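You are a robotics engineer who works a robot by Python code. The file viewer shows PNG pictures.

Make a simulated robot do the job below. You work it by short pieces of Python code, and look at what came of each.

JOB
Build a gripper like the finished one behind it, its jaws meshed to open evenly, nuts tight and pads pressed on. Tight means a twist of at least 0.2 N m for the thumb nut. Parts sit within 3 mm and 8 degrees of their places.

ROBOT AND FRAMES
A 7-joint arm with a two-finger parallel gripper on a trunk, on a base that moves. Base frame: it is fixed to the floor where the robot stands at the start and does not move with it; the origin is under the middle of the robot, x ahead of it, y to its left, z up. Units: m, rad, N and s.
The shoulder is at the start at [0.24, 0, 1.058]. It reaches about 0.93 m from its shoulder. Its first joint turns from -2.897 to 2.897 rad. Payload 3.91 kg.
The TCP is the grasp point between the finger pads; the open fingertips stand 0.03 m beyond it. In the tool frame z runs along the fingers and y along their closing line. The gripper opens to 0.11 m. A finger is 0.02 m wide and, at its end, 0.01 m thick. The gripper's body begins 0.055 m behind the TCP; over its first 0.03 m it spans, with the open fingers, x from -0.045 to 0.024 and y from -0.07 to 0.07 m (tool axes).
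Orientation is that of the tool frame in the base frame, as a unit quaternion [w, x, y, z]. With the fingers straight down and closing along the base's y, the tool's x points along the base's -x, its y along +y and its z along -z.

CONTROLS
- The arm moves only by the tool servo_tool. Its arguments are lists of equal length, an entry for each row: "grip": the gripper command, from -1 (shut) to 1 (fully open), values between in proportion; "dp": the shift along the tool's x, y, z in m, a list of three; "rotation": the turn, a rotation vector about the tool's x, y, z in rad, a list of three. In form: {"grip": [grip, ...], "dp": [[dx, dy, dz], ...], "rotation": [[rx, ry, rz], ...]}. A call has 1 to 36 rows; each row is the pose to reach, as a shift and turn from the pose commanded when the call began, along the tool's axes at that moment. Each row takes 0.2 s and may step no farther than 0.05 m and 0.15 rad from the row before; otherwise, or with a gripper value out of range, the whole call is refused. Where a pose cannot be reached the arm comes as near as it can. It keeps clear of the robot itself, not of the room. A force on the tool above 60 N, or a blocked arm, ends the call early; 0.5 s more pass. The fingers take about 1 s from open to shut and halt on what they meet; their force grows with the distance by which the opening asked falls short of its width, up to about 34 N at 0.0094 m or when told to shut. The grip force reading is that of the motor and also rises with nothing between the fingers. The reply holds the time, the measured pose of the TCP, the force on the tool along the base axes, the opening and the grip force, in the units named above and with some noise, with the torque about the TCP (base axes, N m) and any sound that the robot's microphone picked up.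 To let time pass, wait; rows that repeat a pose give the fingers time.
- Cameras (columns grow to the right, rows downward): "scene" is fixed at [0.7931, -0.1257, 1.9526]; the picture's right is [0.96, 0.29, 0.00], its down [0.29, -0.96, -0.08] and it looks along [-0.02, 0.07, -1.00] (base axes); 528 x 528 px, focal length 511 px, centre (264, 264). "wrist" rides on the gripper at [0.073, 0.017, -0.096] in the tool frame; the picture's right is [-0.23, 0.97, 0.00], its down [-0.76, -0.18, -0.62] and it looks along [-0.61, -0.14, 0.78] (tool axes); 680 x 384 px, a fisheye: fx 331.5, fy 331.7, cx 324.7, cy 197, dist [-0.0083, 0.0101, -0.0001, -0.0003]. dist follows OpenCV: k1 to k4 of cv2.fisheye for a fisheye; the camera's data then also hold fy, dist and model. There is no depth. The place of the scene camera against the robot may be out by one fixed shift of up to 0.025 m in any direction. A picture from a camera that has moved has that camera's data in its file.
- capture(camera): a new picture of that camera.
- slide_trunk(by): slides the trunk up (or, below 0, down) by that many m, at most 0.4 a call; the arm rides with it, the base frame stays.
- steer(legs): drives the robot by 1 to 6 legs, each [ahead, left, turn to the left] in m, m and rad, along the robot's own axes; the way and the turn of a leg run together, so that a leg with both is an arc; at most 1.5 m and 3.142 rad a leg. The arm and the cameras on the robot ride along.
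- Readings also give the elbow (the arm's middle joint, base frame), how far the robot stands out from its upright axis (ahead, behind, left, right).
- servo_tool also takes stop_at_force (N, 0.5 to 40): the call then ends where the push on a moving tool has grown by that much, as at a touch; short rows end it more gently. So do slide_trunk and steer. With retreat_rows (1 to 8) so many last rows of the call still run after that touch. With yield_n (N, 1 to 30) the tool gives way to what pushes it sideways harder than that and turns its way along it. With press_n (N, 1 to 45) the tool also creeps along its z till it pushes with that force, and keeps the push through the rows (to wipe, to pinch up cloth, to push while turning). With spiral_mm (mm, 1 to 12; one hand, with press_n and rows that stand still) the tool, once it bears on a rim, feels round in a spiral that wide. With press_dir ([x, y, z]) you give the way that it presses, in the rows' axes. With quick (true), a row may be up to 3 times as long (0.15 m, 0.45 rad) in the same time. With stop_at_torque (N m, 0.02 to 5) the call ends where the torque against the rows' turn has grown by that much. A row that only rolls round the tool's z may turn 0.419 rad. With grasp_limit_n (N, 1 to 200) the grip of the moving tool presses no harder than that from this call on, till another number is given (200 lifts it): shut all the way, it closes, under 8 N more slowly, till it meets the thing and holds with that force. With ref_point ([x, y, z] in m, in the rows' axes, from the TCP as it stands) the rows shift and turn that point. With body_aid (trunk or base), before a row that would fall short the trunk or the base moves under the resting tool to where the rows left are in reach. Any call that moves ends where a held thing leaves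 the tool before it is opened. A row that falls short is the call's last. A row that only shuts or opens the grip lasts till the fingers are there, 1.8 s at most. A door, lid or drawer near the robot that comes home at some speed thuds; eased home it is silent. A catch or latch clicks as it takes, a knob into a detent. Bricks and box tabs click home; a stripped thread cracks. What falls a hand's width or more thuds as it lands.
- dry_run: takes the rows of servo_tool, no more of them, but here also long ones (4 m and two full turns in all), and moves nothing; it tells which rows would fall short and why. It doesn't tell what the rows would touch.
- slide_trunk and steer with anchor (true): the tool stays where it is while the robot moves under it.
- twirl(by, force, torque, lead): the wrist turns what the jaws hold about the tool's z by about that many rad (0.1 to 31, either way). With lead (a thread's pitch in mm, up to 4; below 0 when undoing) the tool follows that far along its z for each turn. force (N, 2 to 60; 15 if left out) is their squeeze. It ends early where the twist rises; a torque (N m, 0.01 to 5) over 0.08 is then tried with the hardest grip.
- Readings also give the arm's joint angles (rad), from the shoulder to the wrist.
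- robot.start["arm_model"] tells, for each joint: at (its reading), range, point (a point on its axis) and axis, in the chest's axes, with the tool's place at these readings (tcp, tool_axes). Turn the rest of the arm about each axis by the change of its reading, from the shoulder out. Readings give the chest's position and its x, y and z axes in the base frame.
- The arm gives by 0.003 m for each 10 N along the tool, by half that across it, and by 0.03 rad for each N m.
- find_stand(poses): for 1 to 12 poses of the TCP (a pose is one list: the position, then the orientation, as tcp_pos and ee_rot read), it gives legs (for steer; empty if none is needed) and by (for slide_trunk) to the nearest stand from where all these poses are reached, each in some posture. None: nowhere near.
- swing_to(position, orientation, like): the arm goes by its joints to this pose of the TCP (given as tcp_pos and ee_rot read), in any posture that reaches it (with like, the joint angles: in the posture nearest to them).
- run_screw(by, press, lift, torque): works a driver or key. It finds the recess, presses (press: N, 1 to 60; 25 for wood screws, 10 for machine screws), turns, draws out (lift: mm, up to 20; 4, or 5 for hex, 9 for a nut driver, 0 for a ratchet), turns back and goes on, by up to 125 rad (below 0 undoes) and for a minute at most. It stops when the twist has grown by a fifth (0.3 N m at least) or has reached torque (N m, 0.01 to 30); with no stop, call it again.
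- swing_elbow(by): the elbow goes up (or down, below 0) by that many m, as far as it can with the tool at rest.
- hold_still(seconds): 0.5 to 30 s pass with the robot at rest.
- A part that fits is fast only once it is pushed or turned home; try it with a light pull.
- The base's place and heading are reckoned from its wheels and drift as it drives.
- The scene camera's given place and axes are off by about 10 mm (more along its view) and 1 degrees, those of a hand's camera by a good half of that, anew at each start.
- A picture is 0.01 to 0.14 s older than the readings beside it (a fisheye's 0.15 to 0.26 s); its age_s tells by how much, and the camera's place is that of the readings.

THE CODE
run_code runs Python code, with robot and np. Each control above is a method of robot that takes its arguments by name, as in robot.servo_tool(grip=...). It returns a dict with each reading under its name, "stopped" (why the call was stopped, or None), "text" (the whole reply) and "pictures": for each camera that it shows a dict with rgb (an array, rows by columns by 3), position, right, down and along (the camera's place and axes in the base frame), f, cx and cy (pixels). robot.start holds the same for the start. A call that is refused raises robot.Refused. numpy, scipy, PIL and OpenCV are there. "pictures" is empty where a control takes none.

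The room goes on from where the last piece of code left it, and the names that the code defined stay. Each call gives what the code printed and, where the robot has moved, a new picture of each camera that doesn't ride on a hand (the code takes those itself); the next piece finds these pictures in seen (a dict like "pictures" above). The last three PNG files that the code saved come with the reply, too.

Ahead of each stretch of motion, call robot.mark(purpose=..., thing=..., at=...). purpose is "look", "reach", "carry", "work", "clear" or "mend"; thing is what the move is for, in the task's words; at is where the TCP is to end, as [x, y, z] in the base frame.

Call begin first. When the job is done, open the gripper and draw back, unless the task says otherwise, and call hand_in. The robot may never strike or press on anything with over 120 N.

Request:
begin()

```text
The code runs in /workdir/runs/start0.
time_s: 0.0
tcp_pos: [0.3716, 0.3066, 1.1026]
ee_rot: [0.0, 0.0, 1.0, 0.001]
contact_force: [-0.8, -0.1, -0.5]
moment: [0.02, -0.01, 0.01]
gripper_width: 0.1098
grip_force: 0.1
joint angles: [0.023, 1.937, -1.021, 2.108, -0.96, 1.806, -0.876]
elbow: [0.5709, 0.0211, 1.2018]
trunk travel left (down, up): [-0.573, 0.109]
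robot x, y, heading: [0.0001, -0.0004, 0.0]
stands out: [0.647, 0.34, 0.376, 0.34]
chest position: [0.1399, -0.0003, 1.0577]
chest axes: [[1.0, 0.0, 0.0], [0.0, 1.0, 0.0], [0.0, 0.0, 1.0]]
at 0 s; pictures: scene
```

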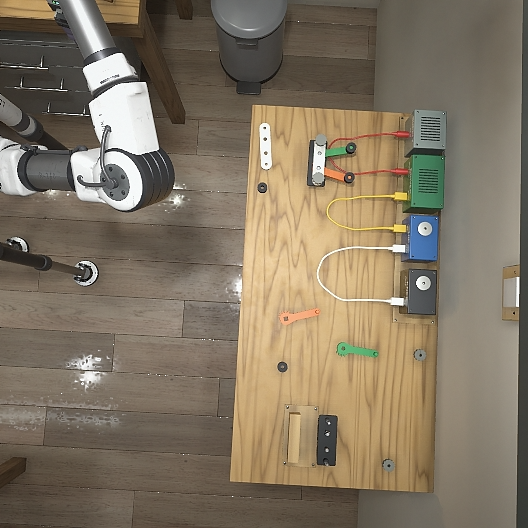

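```python
from PIL import Image
import cv2, json
s=robot.start
print(s.keys()); print(s['arm_model'])
p=s['pictures']['scene']
print({k:v for k,v in p.items() if k!='rgb'})
ims=[robot.capture(camera='scene')['pictures']['scene']['rgb'].astype(float) for i in range(8)]
im=np.mean(ims,0).astype(np.uint8)
S0=im
def crop(im,x0,y0,x1,y1,k,name):
    Image.fromarray(im[y0:y1,x0:x1]).resize((int((x1-x0)*k),int((y1-y0)*k)),Image.LANCZOS).save(name)
crop(im,245,110,385,210,8,'a.png')
crop(im,260,295,440,385,7,'b.png')
crop(im,270,390,410,490,8,'c.png')
```

```text
dict_keys(['stopped', 'text', 'time_s', 'tcp_pos', 'ee_rot', 'contact_force', 'moment', 'gripper_width', 'grip_force', 'joint angles', 'elbow', 'trunk travel left (down, up)', 'robot x, y, heading', 'stands out', 'chest position', 'chest axes', 'pictures', 'arm_model'])
{'at': [0.02321, 1.93801, -1.02172, 2.10888, -0.95976, 1.80676, -0.87685], 'range': [[-2.86234, 2.86234], [-1.15192, 2.16421], [-2.56563, 2.56563], [0.03491, 2.56563], [-2.86234, 2.86234], [-2.00713, 2.00713], [-3.00197, 3.00197]], 'point': [[0.1, 0.0, 0.1], [0.1, 0.0, 0.0], [0.2008, -0.0023, 0.0388], [0.43, 0.0224, 0.1464], [0.3836, 0.1234, 0.1931], [0.2313, 0.3062, 0.2504], [0.2313, 0.3063, 0.1804]], 'axis': [[0.0, 0.0, -1.0], [-0.0232, -0.9997, 0.0], [0.9331, -0.0217, 0.359], [-0.3183, -0.5146, 0.7962], [-0.6221, 0.7471, 0.2342], [-0.7685, -0.6399, -0.0001], [-0.0002, 0.0003, -1.0]], 'slides': [False, False, False, False, False, False, False], 'tcp': [0.2313, 0.3063, 0.0454], 'tool_axes': [[-1.0, -0.0003, 0.0002], [-0.0003, 1.0, 0.0003], [-0.0002, 0.0003, -1.0]]}
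{'position': array([ 0.7931, -0.1257,  1.9526]), 'right': array([0.958 , 0.2868, 0.    ]), 'down': array([ 0.286 , -0.9551, -0.0777]), 'along': array([-0.0223,  0.0744, -0.997 ]), 'f': 511.3, 'cx': 264.0, 'cy': 264.0, 'age_s': 0.08}
at 0 s; pictures: a.png, b.png, c.png
```

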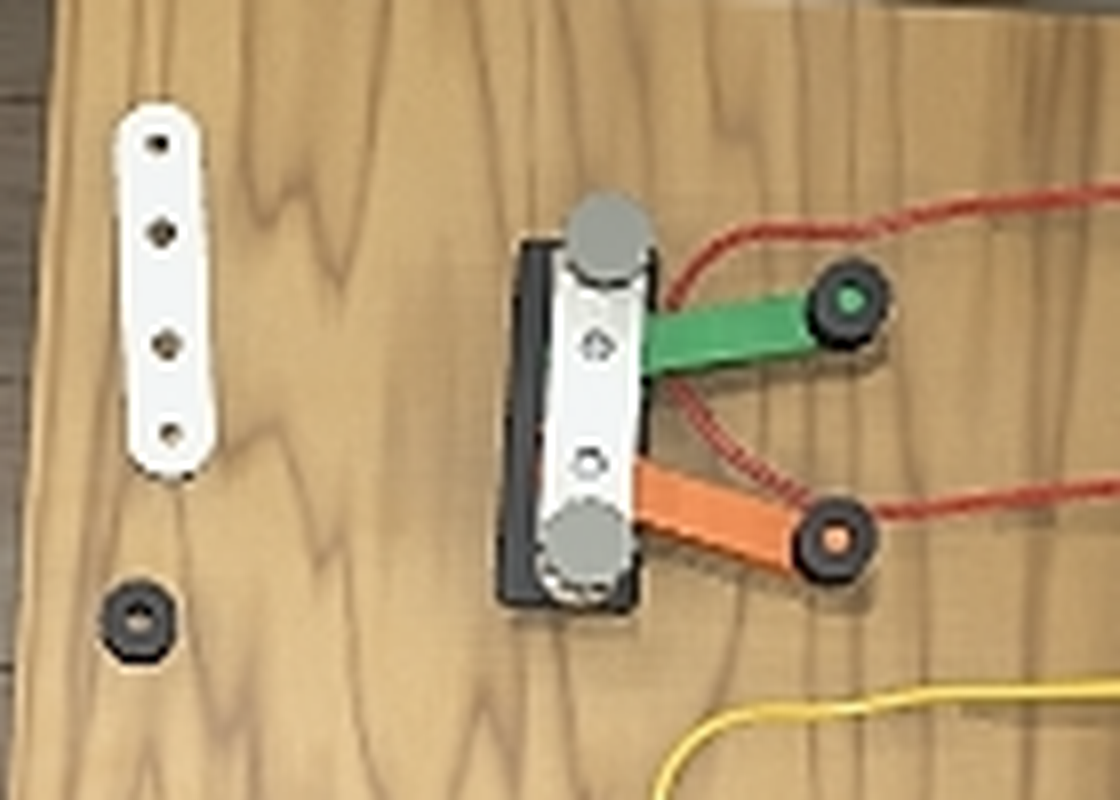

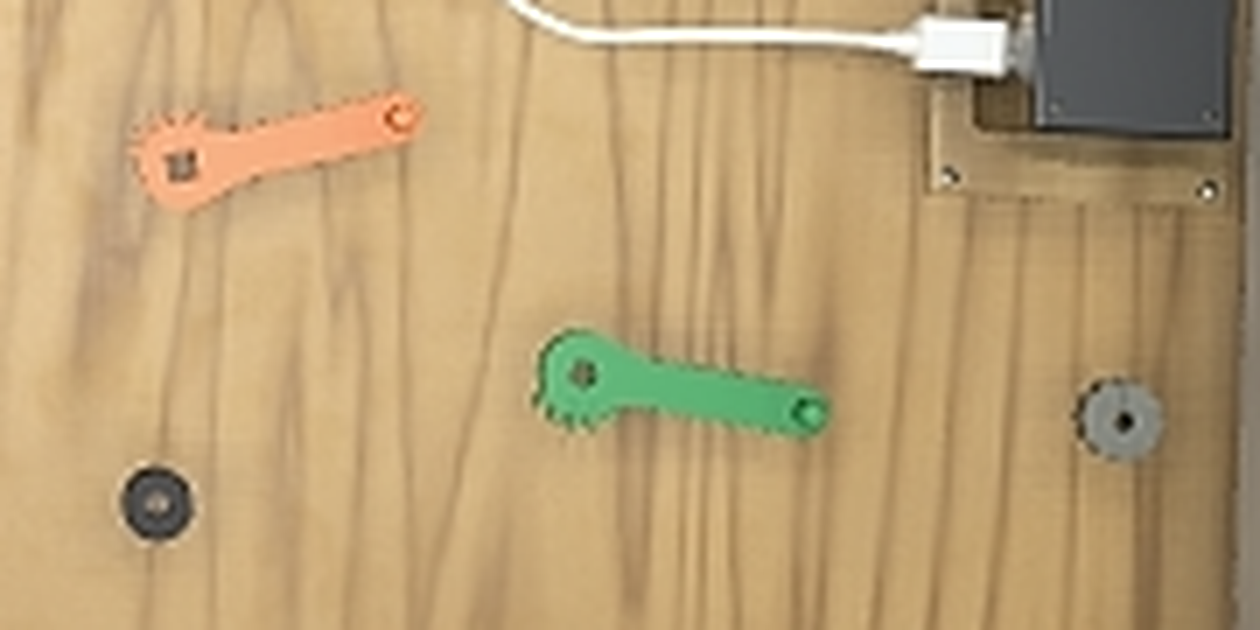

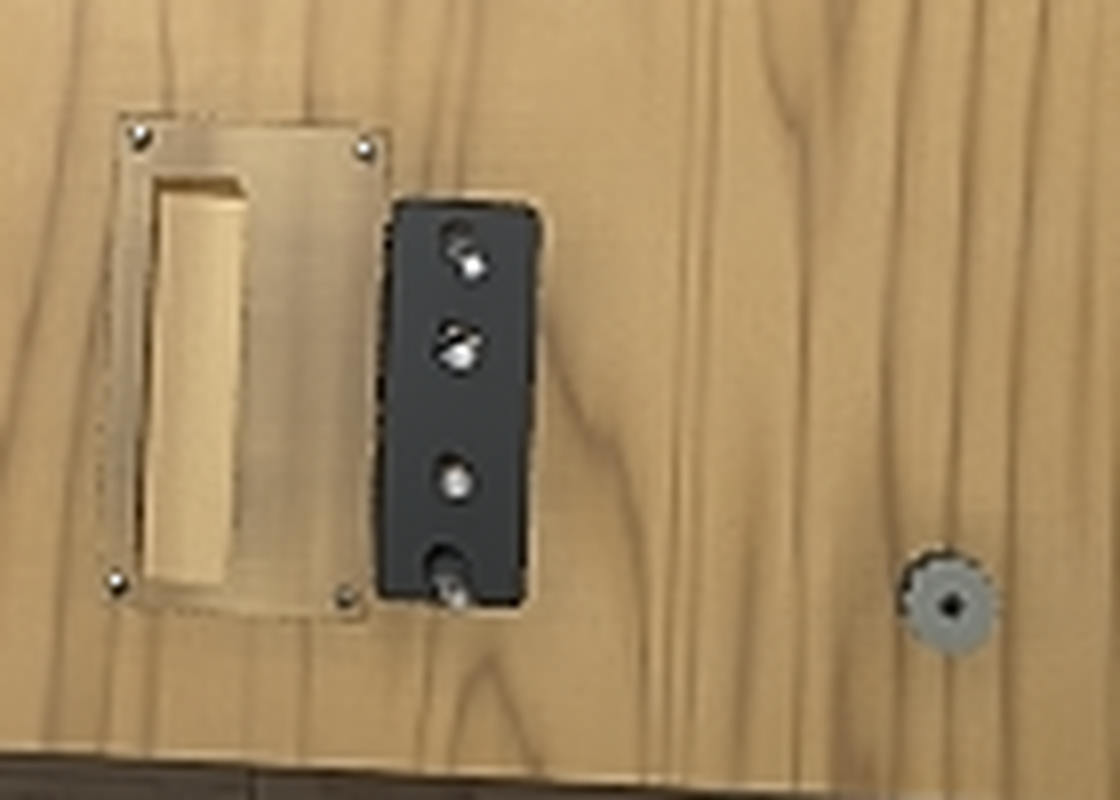

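```python
r=robot.capture(camera='wrist')
w=r['pictures']['wrist']
print({k:v for k,v in w.items() if k!='rgb'})
print(r['text'])
Image.fromarray(w['rgb']).resize((1360,768),Image.LANCZOS).save('a.png')
Image.fromarray(S0).resize((1320,1320),Image.LANCZOS).save('b.png')
```

```text
{'position': array([0.2978, 0.3228, 1.2004]), 'right': array([ 2.257e-01,  9.742e-01, -9.000e-04]), 'down': array([ 0.7621, -0.176 ,  0.6231]), 'along': array([ 0.6068, -0.1413, -0.7821]), 'f': 331.5, 'cx': 324.7, 'cy': 197.0, 'fy': 331.7, 'dist': array([-0.0083,  0.0101, -0.0001, -0.0003]), 'model': 'fisheye', 'age_s': 0.23}
taken
at 0 s; pictures: a.png, b.png
```

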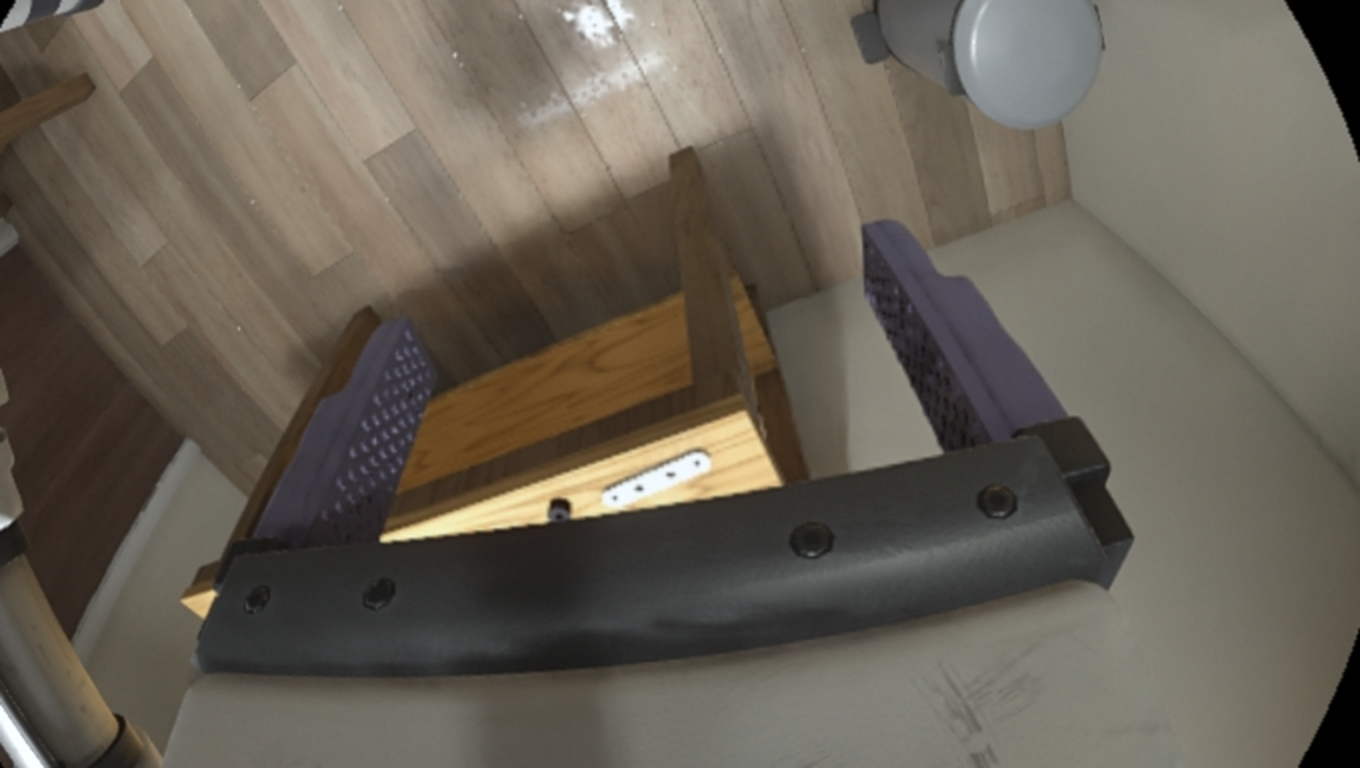

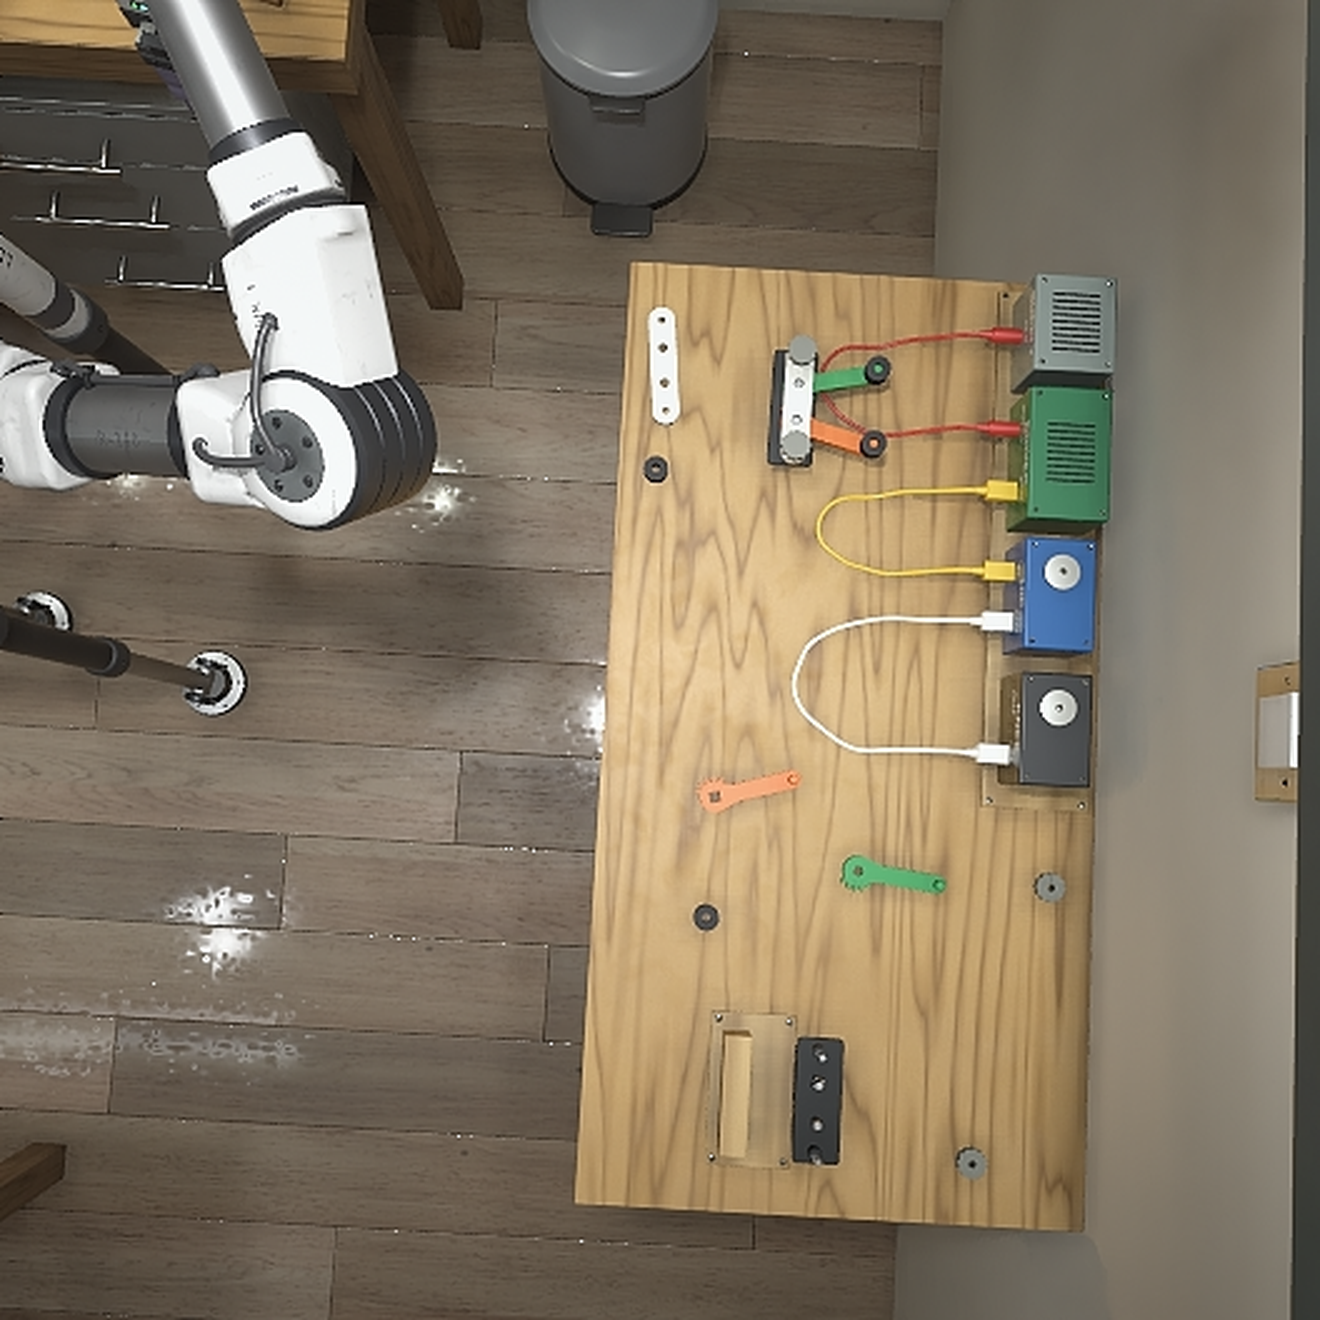

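```python
from scipy.spatial.transform import Rotation as Rot
from scipy.optimize import least_squares
np.set_printoptions(precision=4,suppress=True,linewidth=150)
SC={k:v for k,v in p.items() if k!='rgb'}
def camR(c): 
    M=np.array([c['right'],c['down'],c['along']],float).T
    u,_,vt=np.linalg.svd(M); return u@vt
def ray(c,u,v):
    if c.get('model')=='fisheye':
        x=(u-c['cx'])/c['f'];y=(v-c['cy'])/c['fy'];td=np.hypot(x,y);t=td;k=c['dist']
        for i in range(20): t=td/(1+k[0]*t**2+k[1]*t**4+k[2]*t**6+k[3]*t**8)
        d=np.array([np.sin(t)*x/td,np.sin(t)*y/td,np.cos(t)])
    else:
        d=np.array([(u-c['cx'])/c['f'],(v-c['cy'])/c['f'],1.]);d/=np.linalg.norm(d)
    return np.array(c['position'],float),camR(c)@d
def proj(c,P):
    P=np.atleast_2d(P);q=(P-c['position'])@camR(c)
    if c.get('model')=='fisheye':
        r=np.hypot(q[:,0],q[:,1])+1e-12;t=np.arctan2(r,q[:,2]);k=c['dist']
        td=t*(1+k[0]*t**2+k[1]*t**4+k[2]*t**6+k[3]*t**8)
        return np.stack([c['cx']+c['f']*td*q[:,0]/r,c['cy']+c['fy']*td*q[:,1]/r],1)
    return np.stack([c['cx']+c['f']*q[:,0]/q[:,2],c['cy']+c['f']*q[:,1]/q[:,2]],1)
def onz(c,u,v,z):
    o,d=ray(c,u,v);return o+d*(z-o[2])/d[2]
def tri(obs):
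    A=np.zeros((3,3));b=np.zeros(3);L=[]
    for c,u,v in obs:
        o,d=ray(c,u,v);M=np.eye(3)-np.outer(d,d);A+=M;b+=M@o;L.append((M,o))
    P=np.linalg.solve(A,b);return P,[round(float(np.linalg.norm(M@(P-o)))*1000,2) for M,o in L]
W0=w
print(tri([(SC,631/2.5,262/2.5),(w,743/2,408/2)]))
print(tri([(SC,245+158/8,110+143/8),(w,694/2,463/2)]))
print(tri([(SC,245+171/8,110+432/8),(w,616/2,497/2)]))
print(tri([(SC,245+139/8,110+621/8),(w,560/2,513/2)]))
print(tri([(SC,575/2.5,1203/2.5),(w,183/2,601/2)]))
```

```text
(array([0.637, 0.314, 0.798]), [6.08, 6.08])
(array([0.681 , 0.2664, 0.8052]), [5.48, 5.48])
(array([0.7099, 0.1892, 0.801 ]), [7.58, 7.58])
(array([0.7177, 0.1337, 0.8028]), [8.15, 8.15])
(array([ 0.8398, -0.5171,  0.7857]), [8.42, 8.42])
at 0 s; pictures: none, as the robot has not moved
```

```python
ZT=0.795
pts=dict(c1=(631/2.5,262/2.5,0),c2=(575/2.5,1203/2.5,0),c3=(1083/2.5,1231/2.5,0),
 bar1=(245+158/8,110+143/8,.005),bar2=(245+162/8,110+232/8,.005),bar3=(245+167/8,110+344/8,.005),bar4=(245+171/8,110+432/8,.005),padA=(245+139/8,110+621/8,.012),
 mpin1=(245+596/8,110+345/8,.04),mpin2=(245+589/8,110+463/8,.04),mg=(245+850/8,110+300/8,.04),mo=(245+837/8,110+540/8,.04),
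 oh=(260+181/7,295+165/7,.008),ot=(260+401/7,295+117/7,.02),gh=(260+583/7,295+374/7,.008),gt=(260+810/7,295+413/7,.02),padB=(260+157/7,295+503/7,.012),
 nutA=(260+1123/7,295+421/7,.012),nutB=(270+951/8,390+604/8,.012),
 s1=(270+458/8,390+240/8,.02),p1=(270+457/8,390+342/8,.02),p2=(270+452/8,390+472/8,.02),s2=(270+445/8,390+565/8,.02))
PP={}
for k,(u,v,h) in pts.items():
    PP[k]=onz(SC,u,v,ZT+h);print(k,PP[k])
d=PP['c1']-PP['c2'];print(np.degrees(np.arctan2(d[1],d[0])),np.linalg.norm(d))
d=PP['c3']-PP['c2'];print(np.degrees(np.arctan2(d[1],d[0])),np.linalg.norm(d))
print(onz(SC,215/2.5,683/2.5,0.02),onz(SC,45/2.5,615/2.5,0.02))
```

```text
c1 [0.6348 0.309  0.795 ]
c2 [ 0.833  -0.5195  0.795 ]
c3 [ 1.2671 -0.4144  0.795 ]
bar1 [0.6786 0.2628 0.8   ]
bar2 [0.6872 0.238  0.8   ]
bar3 [0.698  0.2069 0.8   ]
bar4 [0.7065 0.1825 0.8   ]
padA [0.714  0.1256 0.807 ]
mpin1 [0.8155 0.2308 0.835 ]
mpin2 [0.823  0.1981 0.835 ]
mg [0.8799 0.2634 0.835 ]
mo [0.8951 0.1969 0.835 ]
oh [ 0.8493 -0.1432  0.803 ]
ot [ 0.9112 -0.1085  0.815 ]
gh [ 0.9906 -0.1699  0.803 ]
gt [ 1.0603 -0.1606  0.815 ]
padB [ 0.872  -0.2472  0.807 ]
nutA [ 1.1578 -0.1349  0.807 ]
nutB [ 1.1547 -0.3843  0.807 ]
s1 [ 0.9976 -0.328   0.815 ]
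p1 [ 1.0049 -0.3542  0.815 ]
p2 [ 1.0131 -0.3877  0.815 ]
s2 [ 1.0181 -0.4119  0.815 ]
103.45562750367701 0.8518603481825876
13.606083709430719 0.44668467171280957
[ 0.1143 -0.2082  0.02  ] [-0.1657 -0.1839  0.02  ]
at 0 s; pictures: none, as the robot has not moved
```

```python
AM=s['arm_model']
def fk(q):
    T=np.eye(4);pts=[]
    for i in range(7):
        a=np.array(AM['axis'][i]);a=a/np.linalg.norm(a);pt=np.array(AM['point'][i])
        pts.append(T[:3,:3]@pt+T[:3,3])
        Rm=Rot.from_rotvec(a*(q[i]-AM['at'][i])).as_matrix()
        M=np.eye(4);M[:3,:3]=Rm;M[:3,3]=pt-Rm@pt;T=T@M
    return T[:3,:3]@np.array(AM['tcp'])+T[:3,3],T[:3,:3]@np.array(AM['tool_axes']).T,pts
R0=np.array([[-1,0,0],[0,1,0],[0,0,-1.]])
def Rz(a): return Rot.from_rotvec([0,0,a]).as_matrix()
def Rdown(yaw): return Rz(yaw)@R0
def q2R(q): return Rot.from_quat([q[1],q[2],q[3],q[0]]).as_matrix()
def R2q(R):
    q=Rot.from_matrix(R).as_quat();return [q[3],q[0],q[1],q[2]]
rng=np.array(AM['range'])
def ik(P,R,q0):
    def f(q):
        a,b,_=fk(q);return np.r_[(a-P)*10,Rot.from_matrix(b@R.T).as_rotvec()*2,(q-q0)*0.01]
    r=least_squares(f,q0,bounds=(rng[:,0],rng[:,1]));return r.x,np.linalg.norm(r.fun[:6])
TH=np.radians(13.5)
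for st in [(0.22,-0.36)]:
    b=Rz(TH)@np.array([st[0],st[1],0]);print(b)
    for k in ['oh','gh','p1','bar2','nutA','nutB','padA','padB']:
        P=Rz(-TH)@(PP[k]-b);P[2]=0.83
        q,e=ik(P-np.array([0.14,0,1.0577]),R0,np.array(AM['at']))
        print(k,P,q,round(e,4),fk(q)[2][3]+np.array([0.14,0,1.0577]))
print(robot.find_stand(poses=[[PP[k][0],PP[k][1],0.84]+R2q(Rdown(TH)) for k in ['oh','gh','p1','bar2','nutA','nutB','padA','padB']])['text'])
```

```text
[ 0.298  -0.2987  0.    ]
oh [0.5725 0.0225 0.83  ] [ 1.1109  1.6672 -1.6834  2.3773 -1.5853  1.4234 -1.8796] 0.0001 [ 0.4306 -0.3059  1.0884]
gh [ 0.7036 -0.0364  0.83  ] [ 1.0426  1.6267 -1.6684  1.939  -1.5539  1.4596 -2.2489] 0.0001 [ 0.4515 -0.2929  1.0744]
p1 [ 0.6744 -0.219   0.83  ] [ 1.3915  1.6279 -1.6717  1.8602 -1.5449  1.4578 -2.6772] 0.0001 [ 0.3386 -0.3476  1.0747]
bar2 [0.5038 0.431  0.83  ] [-0.1298  1.593  -1.6462  1.7884 -1.5655  1.4923 -1.2244] 0.0 [0.5924 0.0814 1.0631]
nutA [ 0.8743 -0.0414  0.83  ] [ 0.6583  1.575  -1.6406  1.189  -1.541   1.5074 -2.6119] 0.0001 [ 0.5463 -0.1924  1.0568]
nutB [ 0.8131 -0.2832  0.83  ] [ 1.0462  1.558  -1.6155  1.1782 -1.5703  1.5221 -3.002 ] 0.0201 [ 0.4507 -0.2939  1.0515]
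padA [0.5036 0.3155 0.83  ] [ 0.1842  1.6122 -1.657   2.1261 -1.5813  1.4757 -1.201 ] 0.0001 [ 0.6001 -0.0314  1.0696]
padB [ 0.5702 -0.0839  0.83  ] [ 1.4143  1.6808 -1.6893  2.3539 -1.5762  1.4093 -2.208 ] 0.0001 [ 0.3304 -0.3484  1.0931]
legs: [[0.375, -0.225, 0.0]]
by: 0.1
at 0 s; pictures: scene
```

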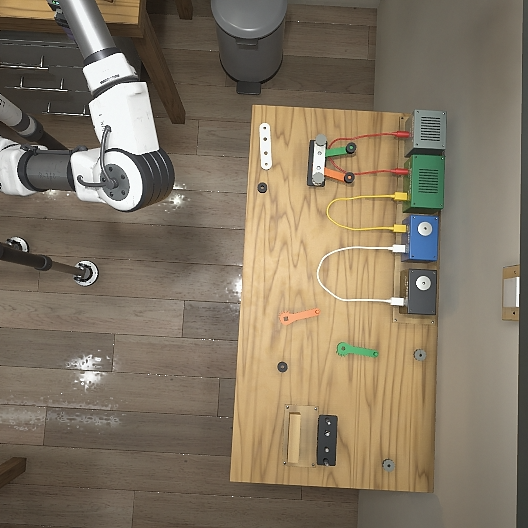

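```python
b=Rz(TH)@np.array([0.22,-0.41,0])
leg=Rz(-TH/2)@b
tcp_end=b+Rz(TH)@np.array([0.3716,0.3066,1.1026])
robot.mark(purpose='reach',thing='gripper parts on the table',at=list(map(float,tcp_end)))
r=robot.steer(legs=[[float(leg[0]),float(leg[1]),float(TH)]])
print(r['text'])
LAST=r
PICS=[]
def snap(n=6,show='a.png',k=2):
    L=[robot.capture(camera='wrist')['pictures']['wrist'] for i in range(n+1)][1:]
    c=dict(L[-1]);c['rgb']=np.mean([l['rgb'].astype(float) for l in L],0).round().astype(np.uint8)
    for key in ['position','right','down','along']:
        c[key]=np.mean([l[key] for l in L],0)
    c['spread']=np.std([l['position'] for l in L],0)
    c['tcp']=np.array(LAST['tcp_pos']);c['R']=q2R(LAST['ee_rot']);c['width']=LAST['gripper_width']
    PICS.append(c)
    if show: Image.fromarray(c['rgb']).resize((680*k,384*k),Image.LANCZOS).save(show)
    print('pic',len(PICS)-1,c['position'],c['spread'])
    return c
c=snap()
```

```text
time_s: 3.3
tcp_pos: [0.5999, 0.0456, 1.1026]
ee_rot: [-0.001, -0.12, 0.993, 0.002]
contact_force: [0.4, 0.1, 0.5]
moment: [-0.01, 0.01, -0.01]
gripper_width: 0.1098
grip_force: 0.1
joint angles: [0.023, 1.937, -1.021, 2.108, -0.96, 1.806, -0.876]
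elbow: [0.8615, -0.1818, 1.2038]
trunk travel left (down, up): [-0.573, 0.109]
robot x, y, heading: [0.3113, -0.3413, 0.246]
stands out: [0.648, 0.34, 0.376, 0.34]
chest position: [0.4469, -0.3068, 1.0587]
chest axes: [[0.9713, 0.2379, -0.0008], [-0.2379, 0.9713, 0.0006], [0.001, -0.0004, 1.0]]
pic 0 [0.5248 0.0456 1.1988] [0. 0. 0.]
at 3 s; pictures: scene, a.png
```

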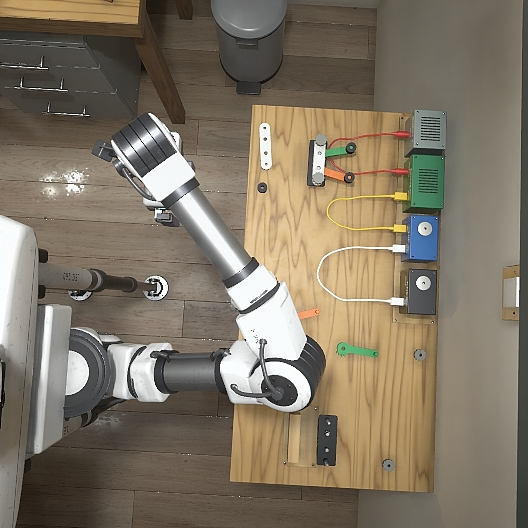

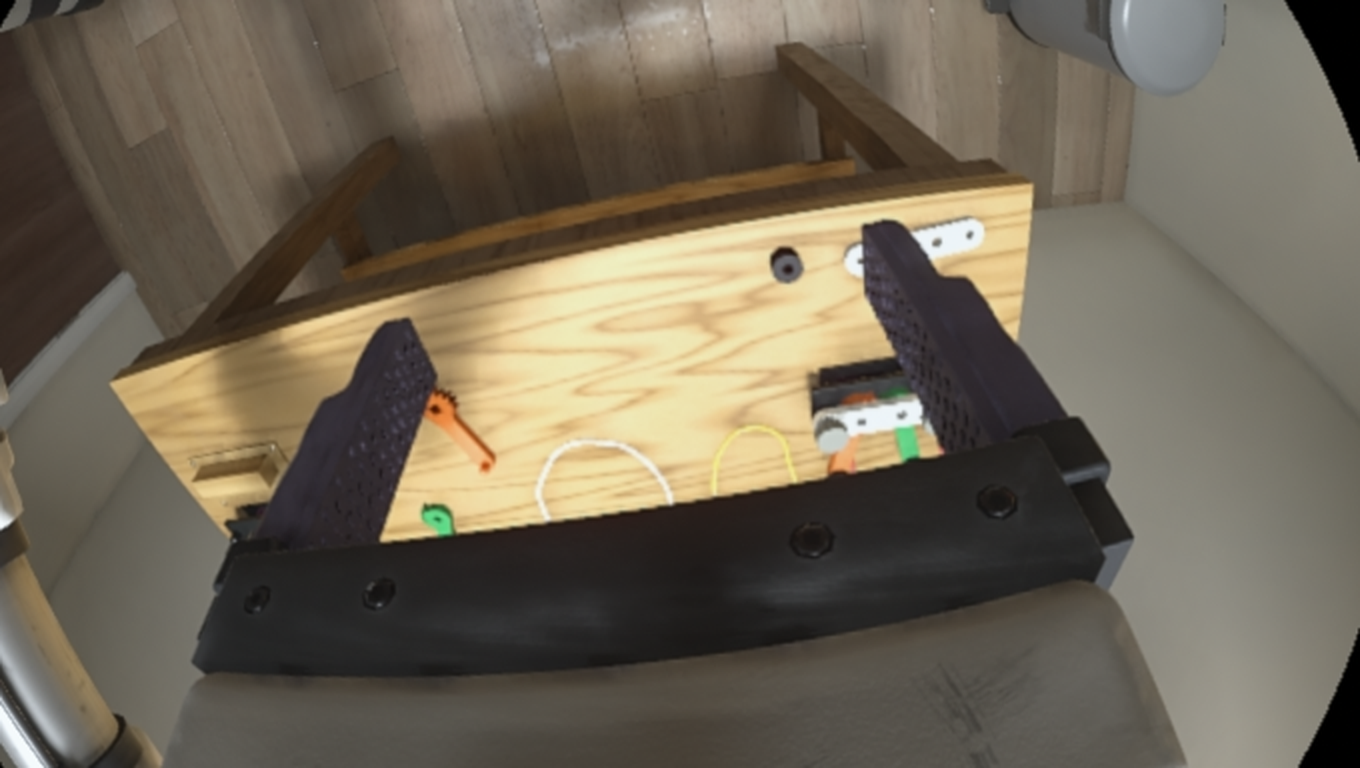

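```python
r=robot.capture(camera='wrist');print(r.keys())
r=robot.dry_run(grip=[1],dp=[[0,0,0.0]],rotation=[[0,0,0]]);print(r.keys(),r['text'])
for c in [W0,PICS[0]]:
    print(c['position'],c['right'],c['down'],c['along'])
Rt=q2R(s['ee_rot']);print(Rt.T@(W0['position']-s['tcp_pos']),Rt.T@camR(W0))
c=PICS[0];print(c['R'].T@(c['position']-c['tcp']),c['R'].T@camR(c))
print(LAST['tcp_pos'],LAST['ee_rot'],LAST['joint angles'])
import time
for i in range(3):
    time.sleep(0.3)
    r=robot.capture(camera='wrist');print(r['pictures']['wrist']['position'],r['pictures']['wrist']['along'])
```

```text
dict_keys(['stopped', 'text', 'taken', 'pictures'])
dict_keys(['stopped', 'text', 'every row is in reach', 'pictures']) every row is in reach
[0.2978 0.3228 1.2004] [ 0.2257  0.9742 -0.0009] [ 0.7621 -0.176   0.6231] [ 0.6068 -0.1413 -0.7821]
[0.5248 0.0456 1.1988] [-0.0101  0.9999  0.0015] [0.7835 0.007  0.6213] [ 0.6213  0.0075 -0.7835]
[ 0.0738  0.0164 -0.0978] [[-0.2257 -0.7621 -0.6069]
 [ 0.9742 -0.1747 -0.1429]
 [ 0.0028 -0.6234  0.7819]]
[ 0.0731  0.0183 -0.096 ] [[-0.2284 -0.7617 -0.6064]
 [ 0.9736 -0.1772 -0.144 ]
 [ 0.0022 -0.6232  0.782 ]]
[0.5999, 0.0456, 1.1026] [-0.001, -0.12, 0.993, 0.002] [0.023, 1.937, -1.021, 2.108, -0.96, 1.806, -0.876]
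[0.5248 0.0456 1.1988] [ 0.6213  0.0075 -0.7835]
[0.5248 0.0456 1.1988] [ 0.6213  0.0075 -0.7835]
[0.5248 0.0456 1.1988] [ 0.6213  0.0075 -0.7835]
at 3 s; pictures: scene
```

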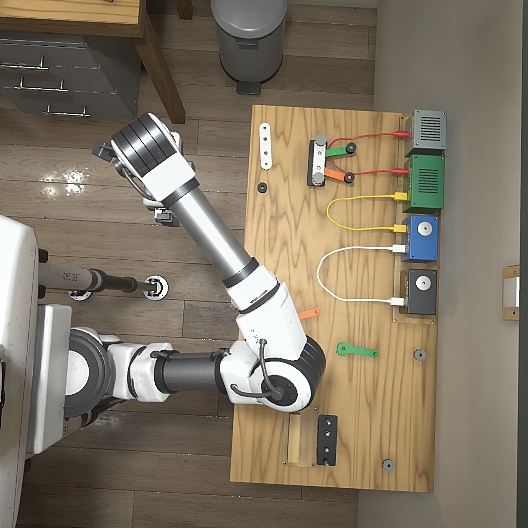

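```python
RT=Rz(TH)
def toT(c):
    c=dict(c)
    for k in ['position','right','down','along']: c[k]=RT.T@np.array(c[k])
    return c
SCT=toT(SC)
CP=np.array([0.0733,0.017,-0.0964]);CR=R0.T@camR(W0)
PICS[0]=toT(PICS[0]);PICS[0]['tcp']=RT.T@PICS[0]['tcp'];PICS[0]['R']=RT.T@PICS[0]['R']
def meas(r): return RT.T@np.array(r['tcp_pos']),RT.T@q2R(r['ee_rot'])
def campose2tool(c):
    R=camR(c)@CR.T;return c['position']-R@CP,R
def eul(R): return np.degrees(Rot.from_matrix(R@R0.T).as_rotvec())
CMD=list(meas(LAST));GRIP=1.0
CMD[1]=Rdown(0.2403-TH)
def snap(n=6,show='a.png',k=2):
    L=[robot.capture(camera='wrist')['pictures']['wrist'] for i in range(n+1)][1:]
    c=toT(L[-1]);c['rgb']=np.mean([l['rgb'].astype(float) for l in L],0).round().astype(np.uint8)
    c['tcp'],c['R']=meas(LAST);c['width']=LAST['gripper_width'];c['cmd']=(CMD[0].copy(),CMD[1].copy());c['q']=LAST['joint angles'];c['chest']=LAST['chest position']
    PICS.append(c)
    if show: Image.fromarray(c['rgb']).resize((680*k,384*k),Image.LANCZOS).save(show)
    P,R=campose2tool(c)
    print('pic',len(PICS)-1,'tool by cam',P,eul(R),'age',c['age_s'])
    return c
def mark(p,t,P): robot.mark(purpose=p,thing=t,at=[float(x) for x in RT@np.array(P)])
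def g_of(wd): return float(np.clip(wd/0.055-1,-1,1))
def report(r):
    P,R=meas(r)
    print('t',r['time_s'],'P',P,'rot',eul(R).round(2),'cmd',CMD[0],eul(CMD[1]).round(2),'F',(RT.T@np.array(r['contact_force'])).round(1),'M',(RT.T@np.array(r['moment'])).round(3),'w',r['gripper_width'],'gf',r['grip_force'],'q',r['joint angles'],'stopped',r['stopped'])
    std={'stopped','text','time_s','tcp_pos','ee_rot','contact_force','moment','gripper_width','grip_force','joint angles','elbow','trunk travel left (down, up)','robot x, y, heading','stands out','chest position','chest axes','pictures'}
    for k in r:
        if k not in std: print('  ',k,':',r[k])
def rows(poses,grips):
    P0,Rc=CMD
    return dict(grip=[float(g) for g in grips],dp=[(Rc.T@(P-P0)).tolist() for P,R in poses],rotation=[Rot.from_matrix(Rc.T@R).as_rotvec().tolist() for P,R in poses])
def run(poses,grips,**kw):
    global LAST,GRIP
    r=robot.servo_tool(**rows(poses,grips),**kw);LAST=r;GRIP=grips[-1]
    if r['stopped'] or any(k in kw for k in ['press_n','yield_n']): CMD[:]=meas(r)
    else: CMD[:]=[np.array(poses[-1][0],float),poses[-1][1]]
    report(r);return r
def path(way,g=None,v=0.04,wv=0.13,blend=0.03):
    # way: list of (P,R); rounded corners, eased ends
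    Ps=[CMD[0]]+[np.array(x[0],float) for x in way];Rs=[CMD[1]]+[x[1] for x in way]
    D=[];Q=[]
    for i in range(len(way)):
        rv=Rot.from_matrix(Rs[i+1]@Rs[i].T).as_rotvec()
        n=max(2,int(np.ceil(20*max(np.linalg.norm(Ps[i+1]-Ps[i])/v,np.linalg.norm(rv)/wv))))
        for t in np.arange(n)/n:
            D.append(Ps[i]+(Ps[i+1]-Ps[i])*t);Q.append(Rot.from_matrix(Rot.from_rotvec(rv*t).as_matrix()@Rs[i]@Rs[0].T).as_rotvec())
    D.append(Ps[-1]);Q.append(Rot.from_matrix(Rs[-1]@Rs[0].T).as_rotvec())
    X=np.c_[D,Q];m=max(2,int(20*blend/v))
    X=np.r_[np.repeat(X[:1],m-1,0),X,np.repeat(X[-1:],m-1,0)]
    X=np.stack([np.convolve(X[:,j],np.ones(m)/m,'valid') for j in range(6)],1)
    n=int(np.ceil((len(X)-1)/20));ts=np.linspace(0,len(X)-1,n+1)[1:]
    Y=np.stack([np.interp(ts,np.arange(len(X)),X[:,j]) for j in range(6)],1)
    poses=[(y[:3],Rot.from_rotvec(y[3:]).as_matrix()@Rs[0]) for y in Y]
    return poses,[GRIP if g is None else g]*n
def go(way,g=None,v=0.04,wv=0.13,blend=0.03,**kw):
    return run(*path(way,g,v,wv,blend),**kw)
c=PICS[0]
print(tri([(SCT,245+587/8,110+543/8),(c,831/2,436/2)]))
print(tri([(SCT,245+139/8,110+621/8),(c,788/2,268/2)]))
print(tri([(SCT,245+158/8,110+143/8),(c,969/2,234/2)]))
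print(tri([(SCT,260+181/7,295+165/7),(c,437/2,409/2)]))
PT={k:RT.T@v for k,v in PP.items()}
for k in PT: print(k,PT[k])
```

```text
(array([ 0.8449, -0.0253,  0.8626]), [3.77, 3.77])
(array([ 0.7253, -0.042 ,  0.8286]), [7.4, 7.4])
(array([0.7216, 0.0868, 0.8332]), [1.22, 1.22])
(array([ 0.8   , -0.3292,  0.7978]), [11.13, 11.13])
c1 [0.6893 0.1523 0.795 ]
c2 [ 0.6887 -0.6996  0.795 ]
c3 [ 1.1354 -0.6988  0.795 ]
bar1 [0.7212 0.0972 0.8   ]
bar2 [0.7238 0.071  0.8   ]
bar3 [0.727  0.0382 0.8   ]
bar4 [0.7296 0.0126 0.8   ]
padA [ 0.7236 -0.0445  0.807 ]
mpin1 [0.8469 0.034  0.835 ]
mpin2 [0.8465 0.0005 0.835 ]
mg [0.9171 0.0508 0.835 ]
mo [ 0.9163 -0.0174  0.835 ]
oh [ 0.7925 -0.3375  0.803 ]
ot [ 0.8607 -0.3182  0.815 ]
gh [ 0.9236 -0.3964  0.803 ]
gt [ 0.9935 -0.4037  0.815 ]
padB [ 0.7902 -0.4439  0.807 ]
nutA [ 1.0943 -0.4014  0.807 ]
nutB [ 1.0331 -0.6432  0.807 ]
s1 [ 0.8934 -0.5518  0.815 ]
p1 [ 0.8944 -0.579   0.815 ]
p2 [ 0.8946 -0.6135  0.815 ]
s2 [ 0.8939 -0.6382  0.815 ]
at 3 s; pictures: none, as the robot has not moved
```

```python
P=[0.85,0.01,0.965]
mark('look','finished gripper',P)
go([(P,Rdown(0))])
c=snap()
```

```text
t 5.6 P [0.8502 0.0106 0.9651] rot [-0.1   0.13  0.28] cmd [0.85  0.01  0.965] [0. 0. 0.] F [ 0.1  0.2 -0.1] M [ 0.039 -0.009 -0.01 ] w 0.1098 gf 0.0 q [-0.052, 1.738, -1.464, 1.492, -1.408, 1.689, -1.581] stopped None
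   joints allow a turn about the tool's z of : [4.712, -1.396]
pic 1 tool by cam [0.8512 0.0101 0.9644] [-0.0563  0.0845  0.2078] age 0.239
at 6 s; pictures: scene, a.png
```

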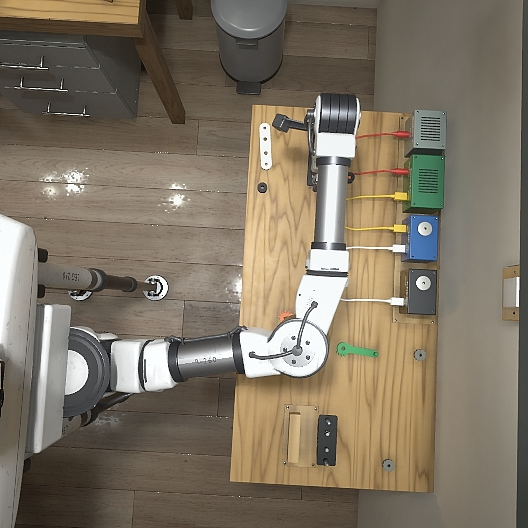

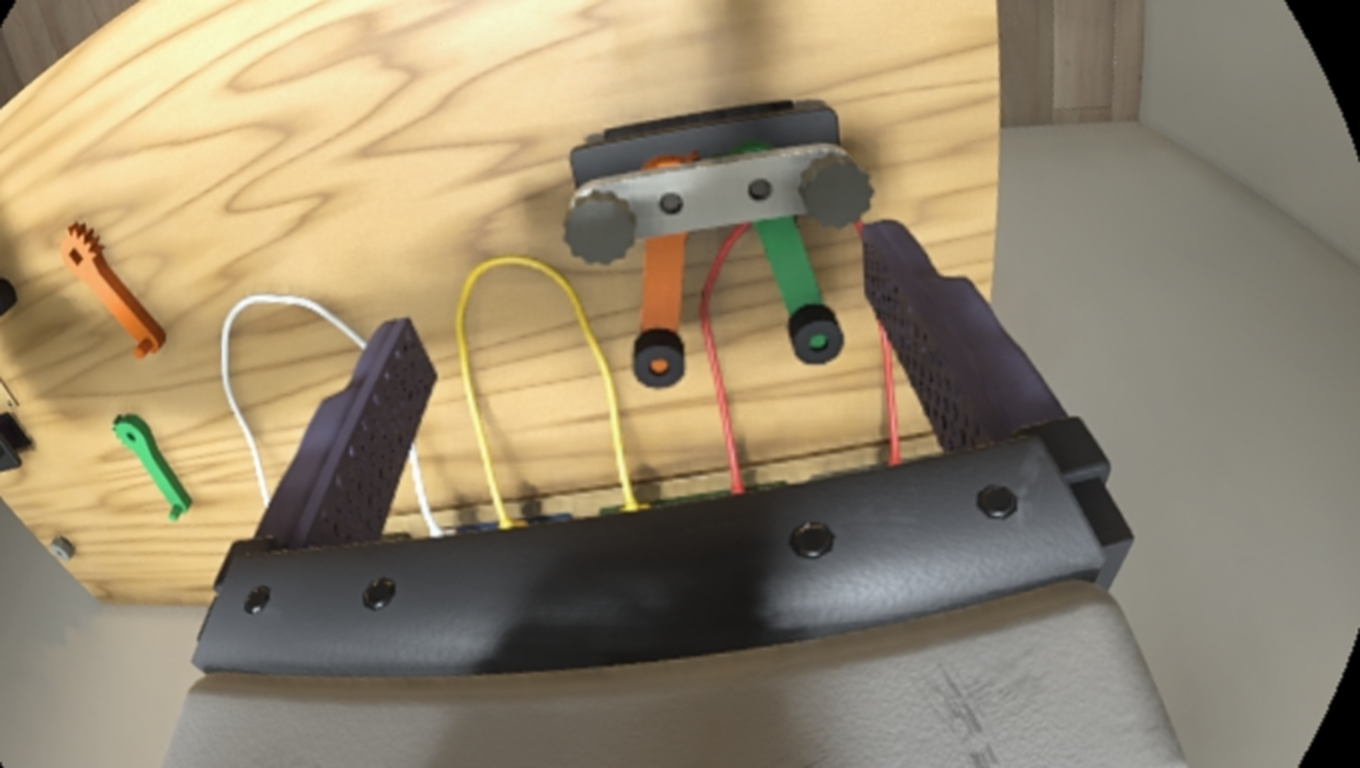

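```python
def zoom(c,x0,y0,x1,y1,k,name,gam=1.0,pts=None,grid=10):
    im=c['rgb'] if isinstance(c,dict) else c
    a=(255*(im[y0:y1,x0:x1]/255.)**gam).astype(np.uint8)
    a=cv2.resize(a,None,fx=k,fy=k,interpolation=cv2.INTER_CUBIC)
    if grid:
        for x in range(-(-x0//grid)*grid,x1,grid):
            X=int((x-x0+.5)*k);cv2.line(a,(X,0),(X,8),(255,0,0),1);cv2.putText(a,str(x),(X-12,20),0,0.4,(255,0,0),1)
        for y in range(-(-y0//grid)*grid,y1,grid):
            Y=int((y-y0+.5)*k);cv2.line(a,(0,Y),(8,Y),(255,0,0),1);cv2.putText(a,str(y),(10,Y+4),0,0.4,(255,0,0),1)
    if pts is not None:
        for u,v in pts: cv2.circle(a,(int(round((u-x0+.5)*k-.5)),int(round((v-y0+.5)*k-.5))),1,(0,255,255),-1)
    Image.fromarray(a).save(name)
zoom(c,270,40,450,200,7,'a.png',0.7)
zoom(c,0,100,120,290,6,'b.png',0.8)
zoom(PICS[0],380,100,500,250,7,'c.png',0.7)
```

```text
at 6 s; pictures: a.png, b.png, c.png
```

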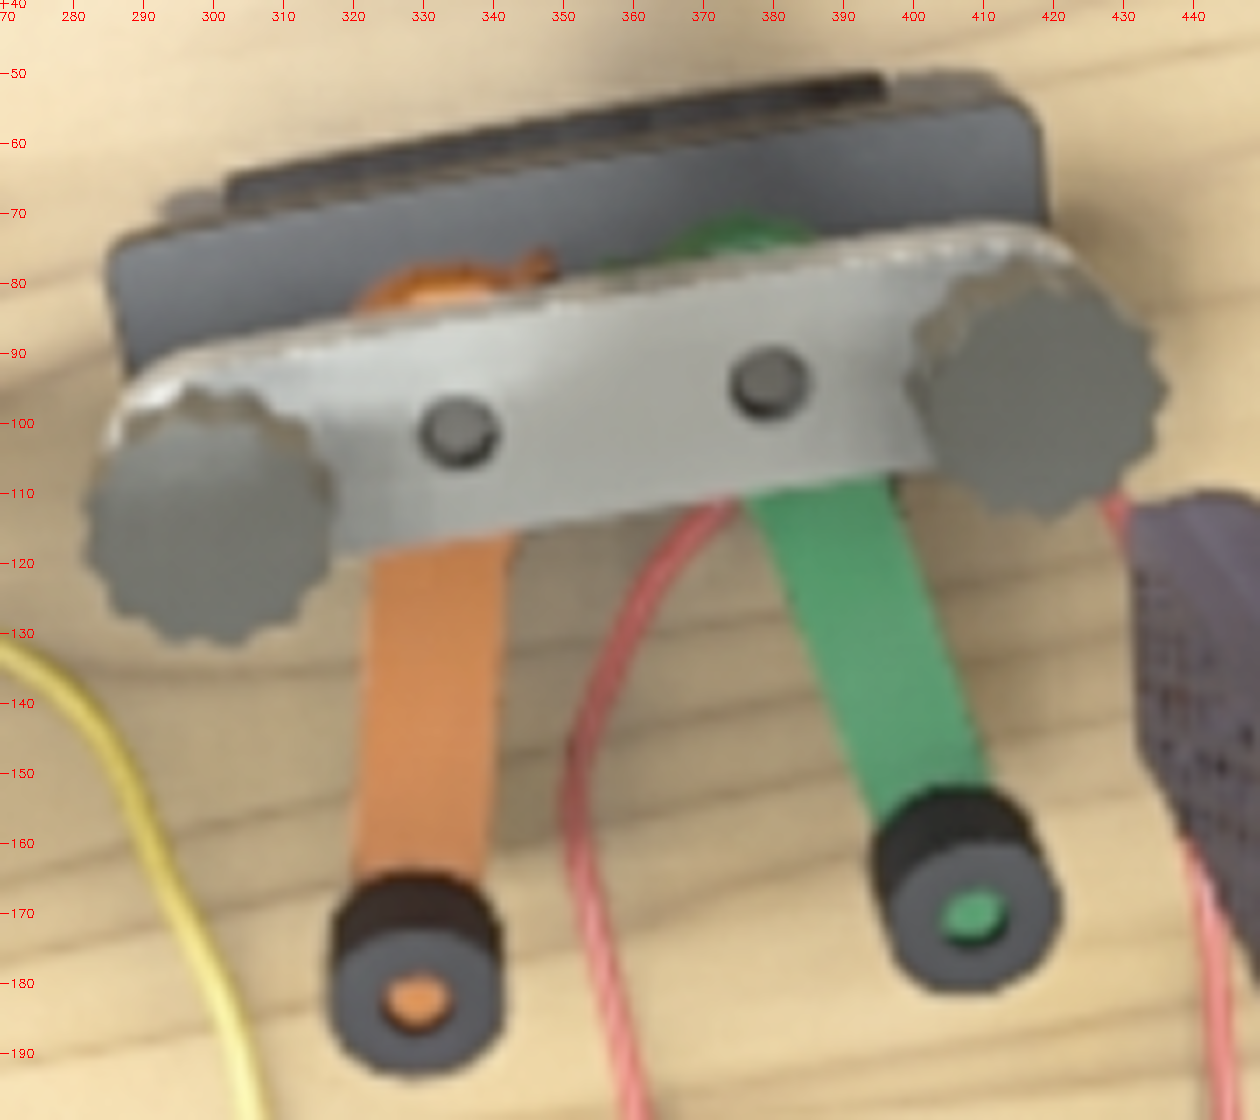

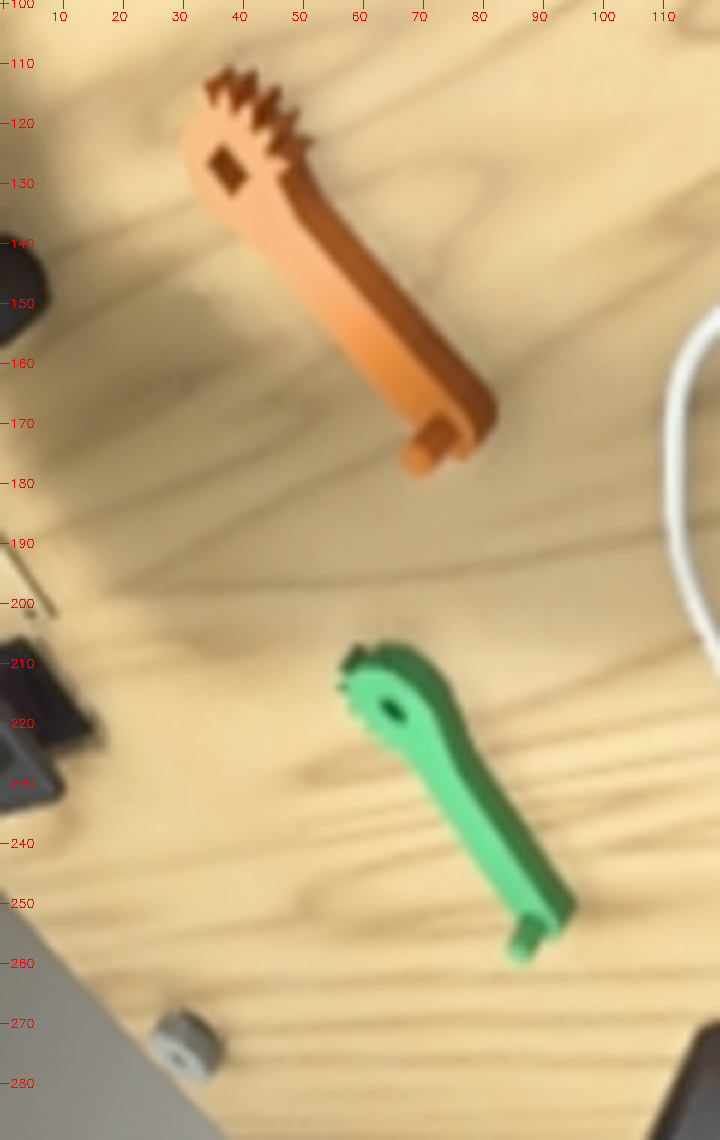

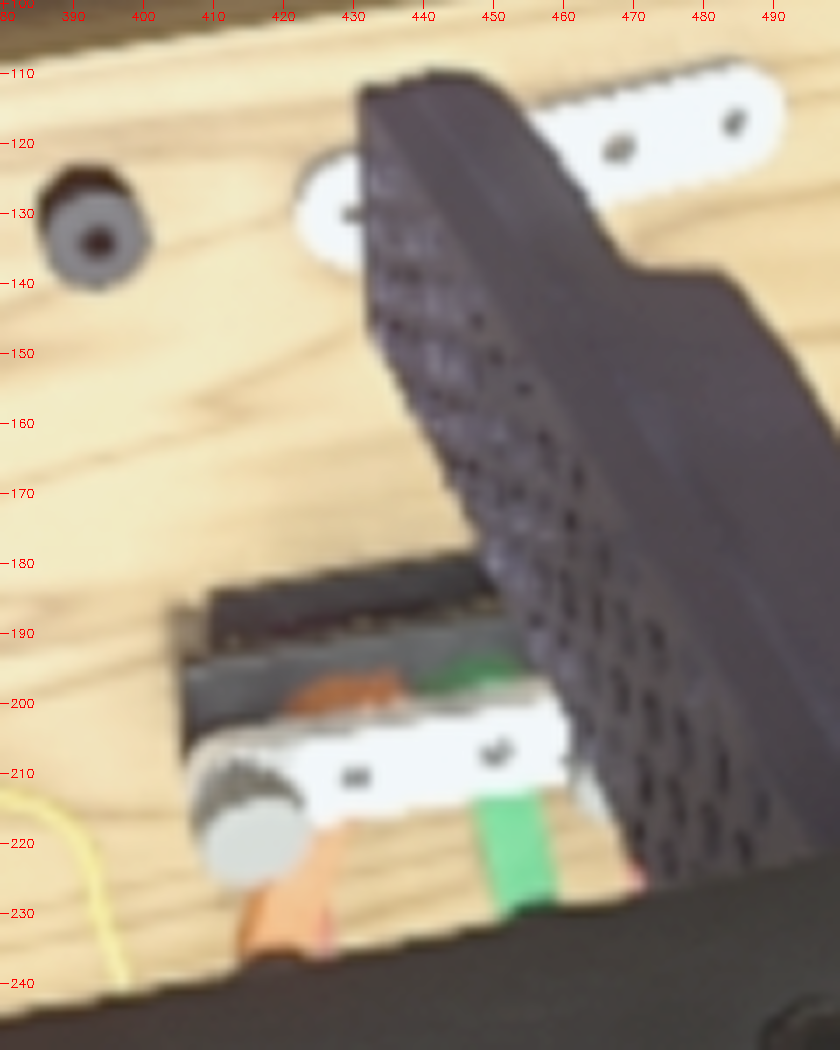

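```python
CT=dict(W0);CT.pop('rgb')
def toolcam(cp=None,cr=None):
    cp=CP if cp is None else cp;cr=CR if cr is None else cr
    c=dict(CT);c['position']=np.array(cp);c['right'],c['down'],c['along']=cr.T;return c
tc=toolcam()
fp=np.array([[sx*0.01,sy*0.055,z] for sx in(1,-1) for sy in (1,-1) for z in (0.03,0.02,0.01,0,-0.01)])
uv=proj(tc,fp);print(np.c_[fp,uv][::5])
zoom(PICS[1],410,95,510,215,9,'a.png',0.6,uv)
zoom(PICS[1],140,145,240,265,9,'b.png',0.6,uv)
zoom(W0,410,95,510,215,9,'c.png',0.6,uv)
```

```text
[[  0.01     0.055    0.03   444.9899 109.9105]
 [  0.01    -0.055    0.03   205.5203 158.8214]
 [ -0.01     0.055    0.03   446.5225 149.1358]
 [ -0.01    -0.055    0.03   221.8145 191.767 ]]
at 6 s; pictures: a.png, b.png, c.png
```

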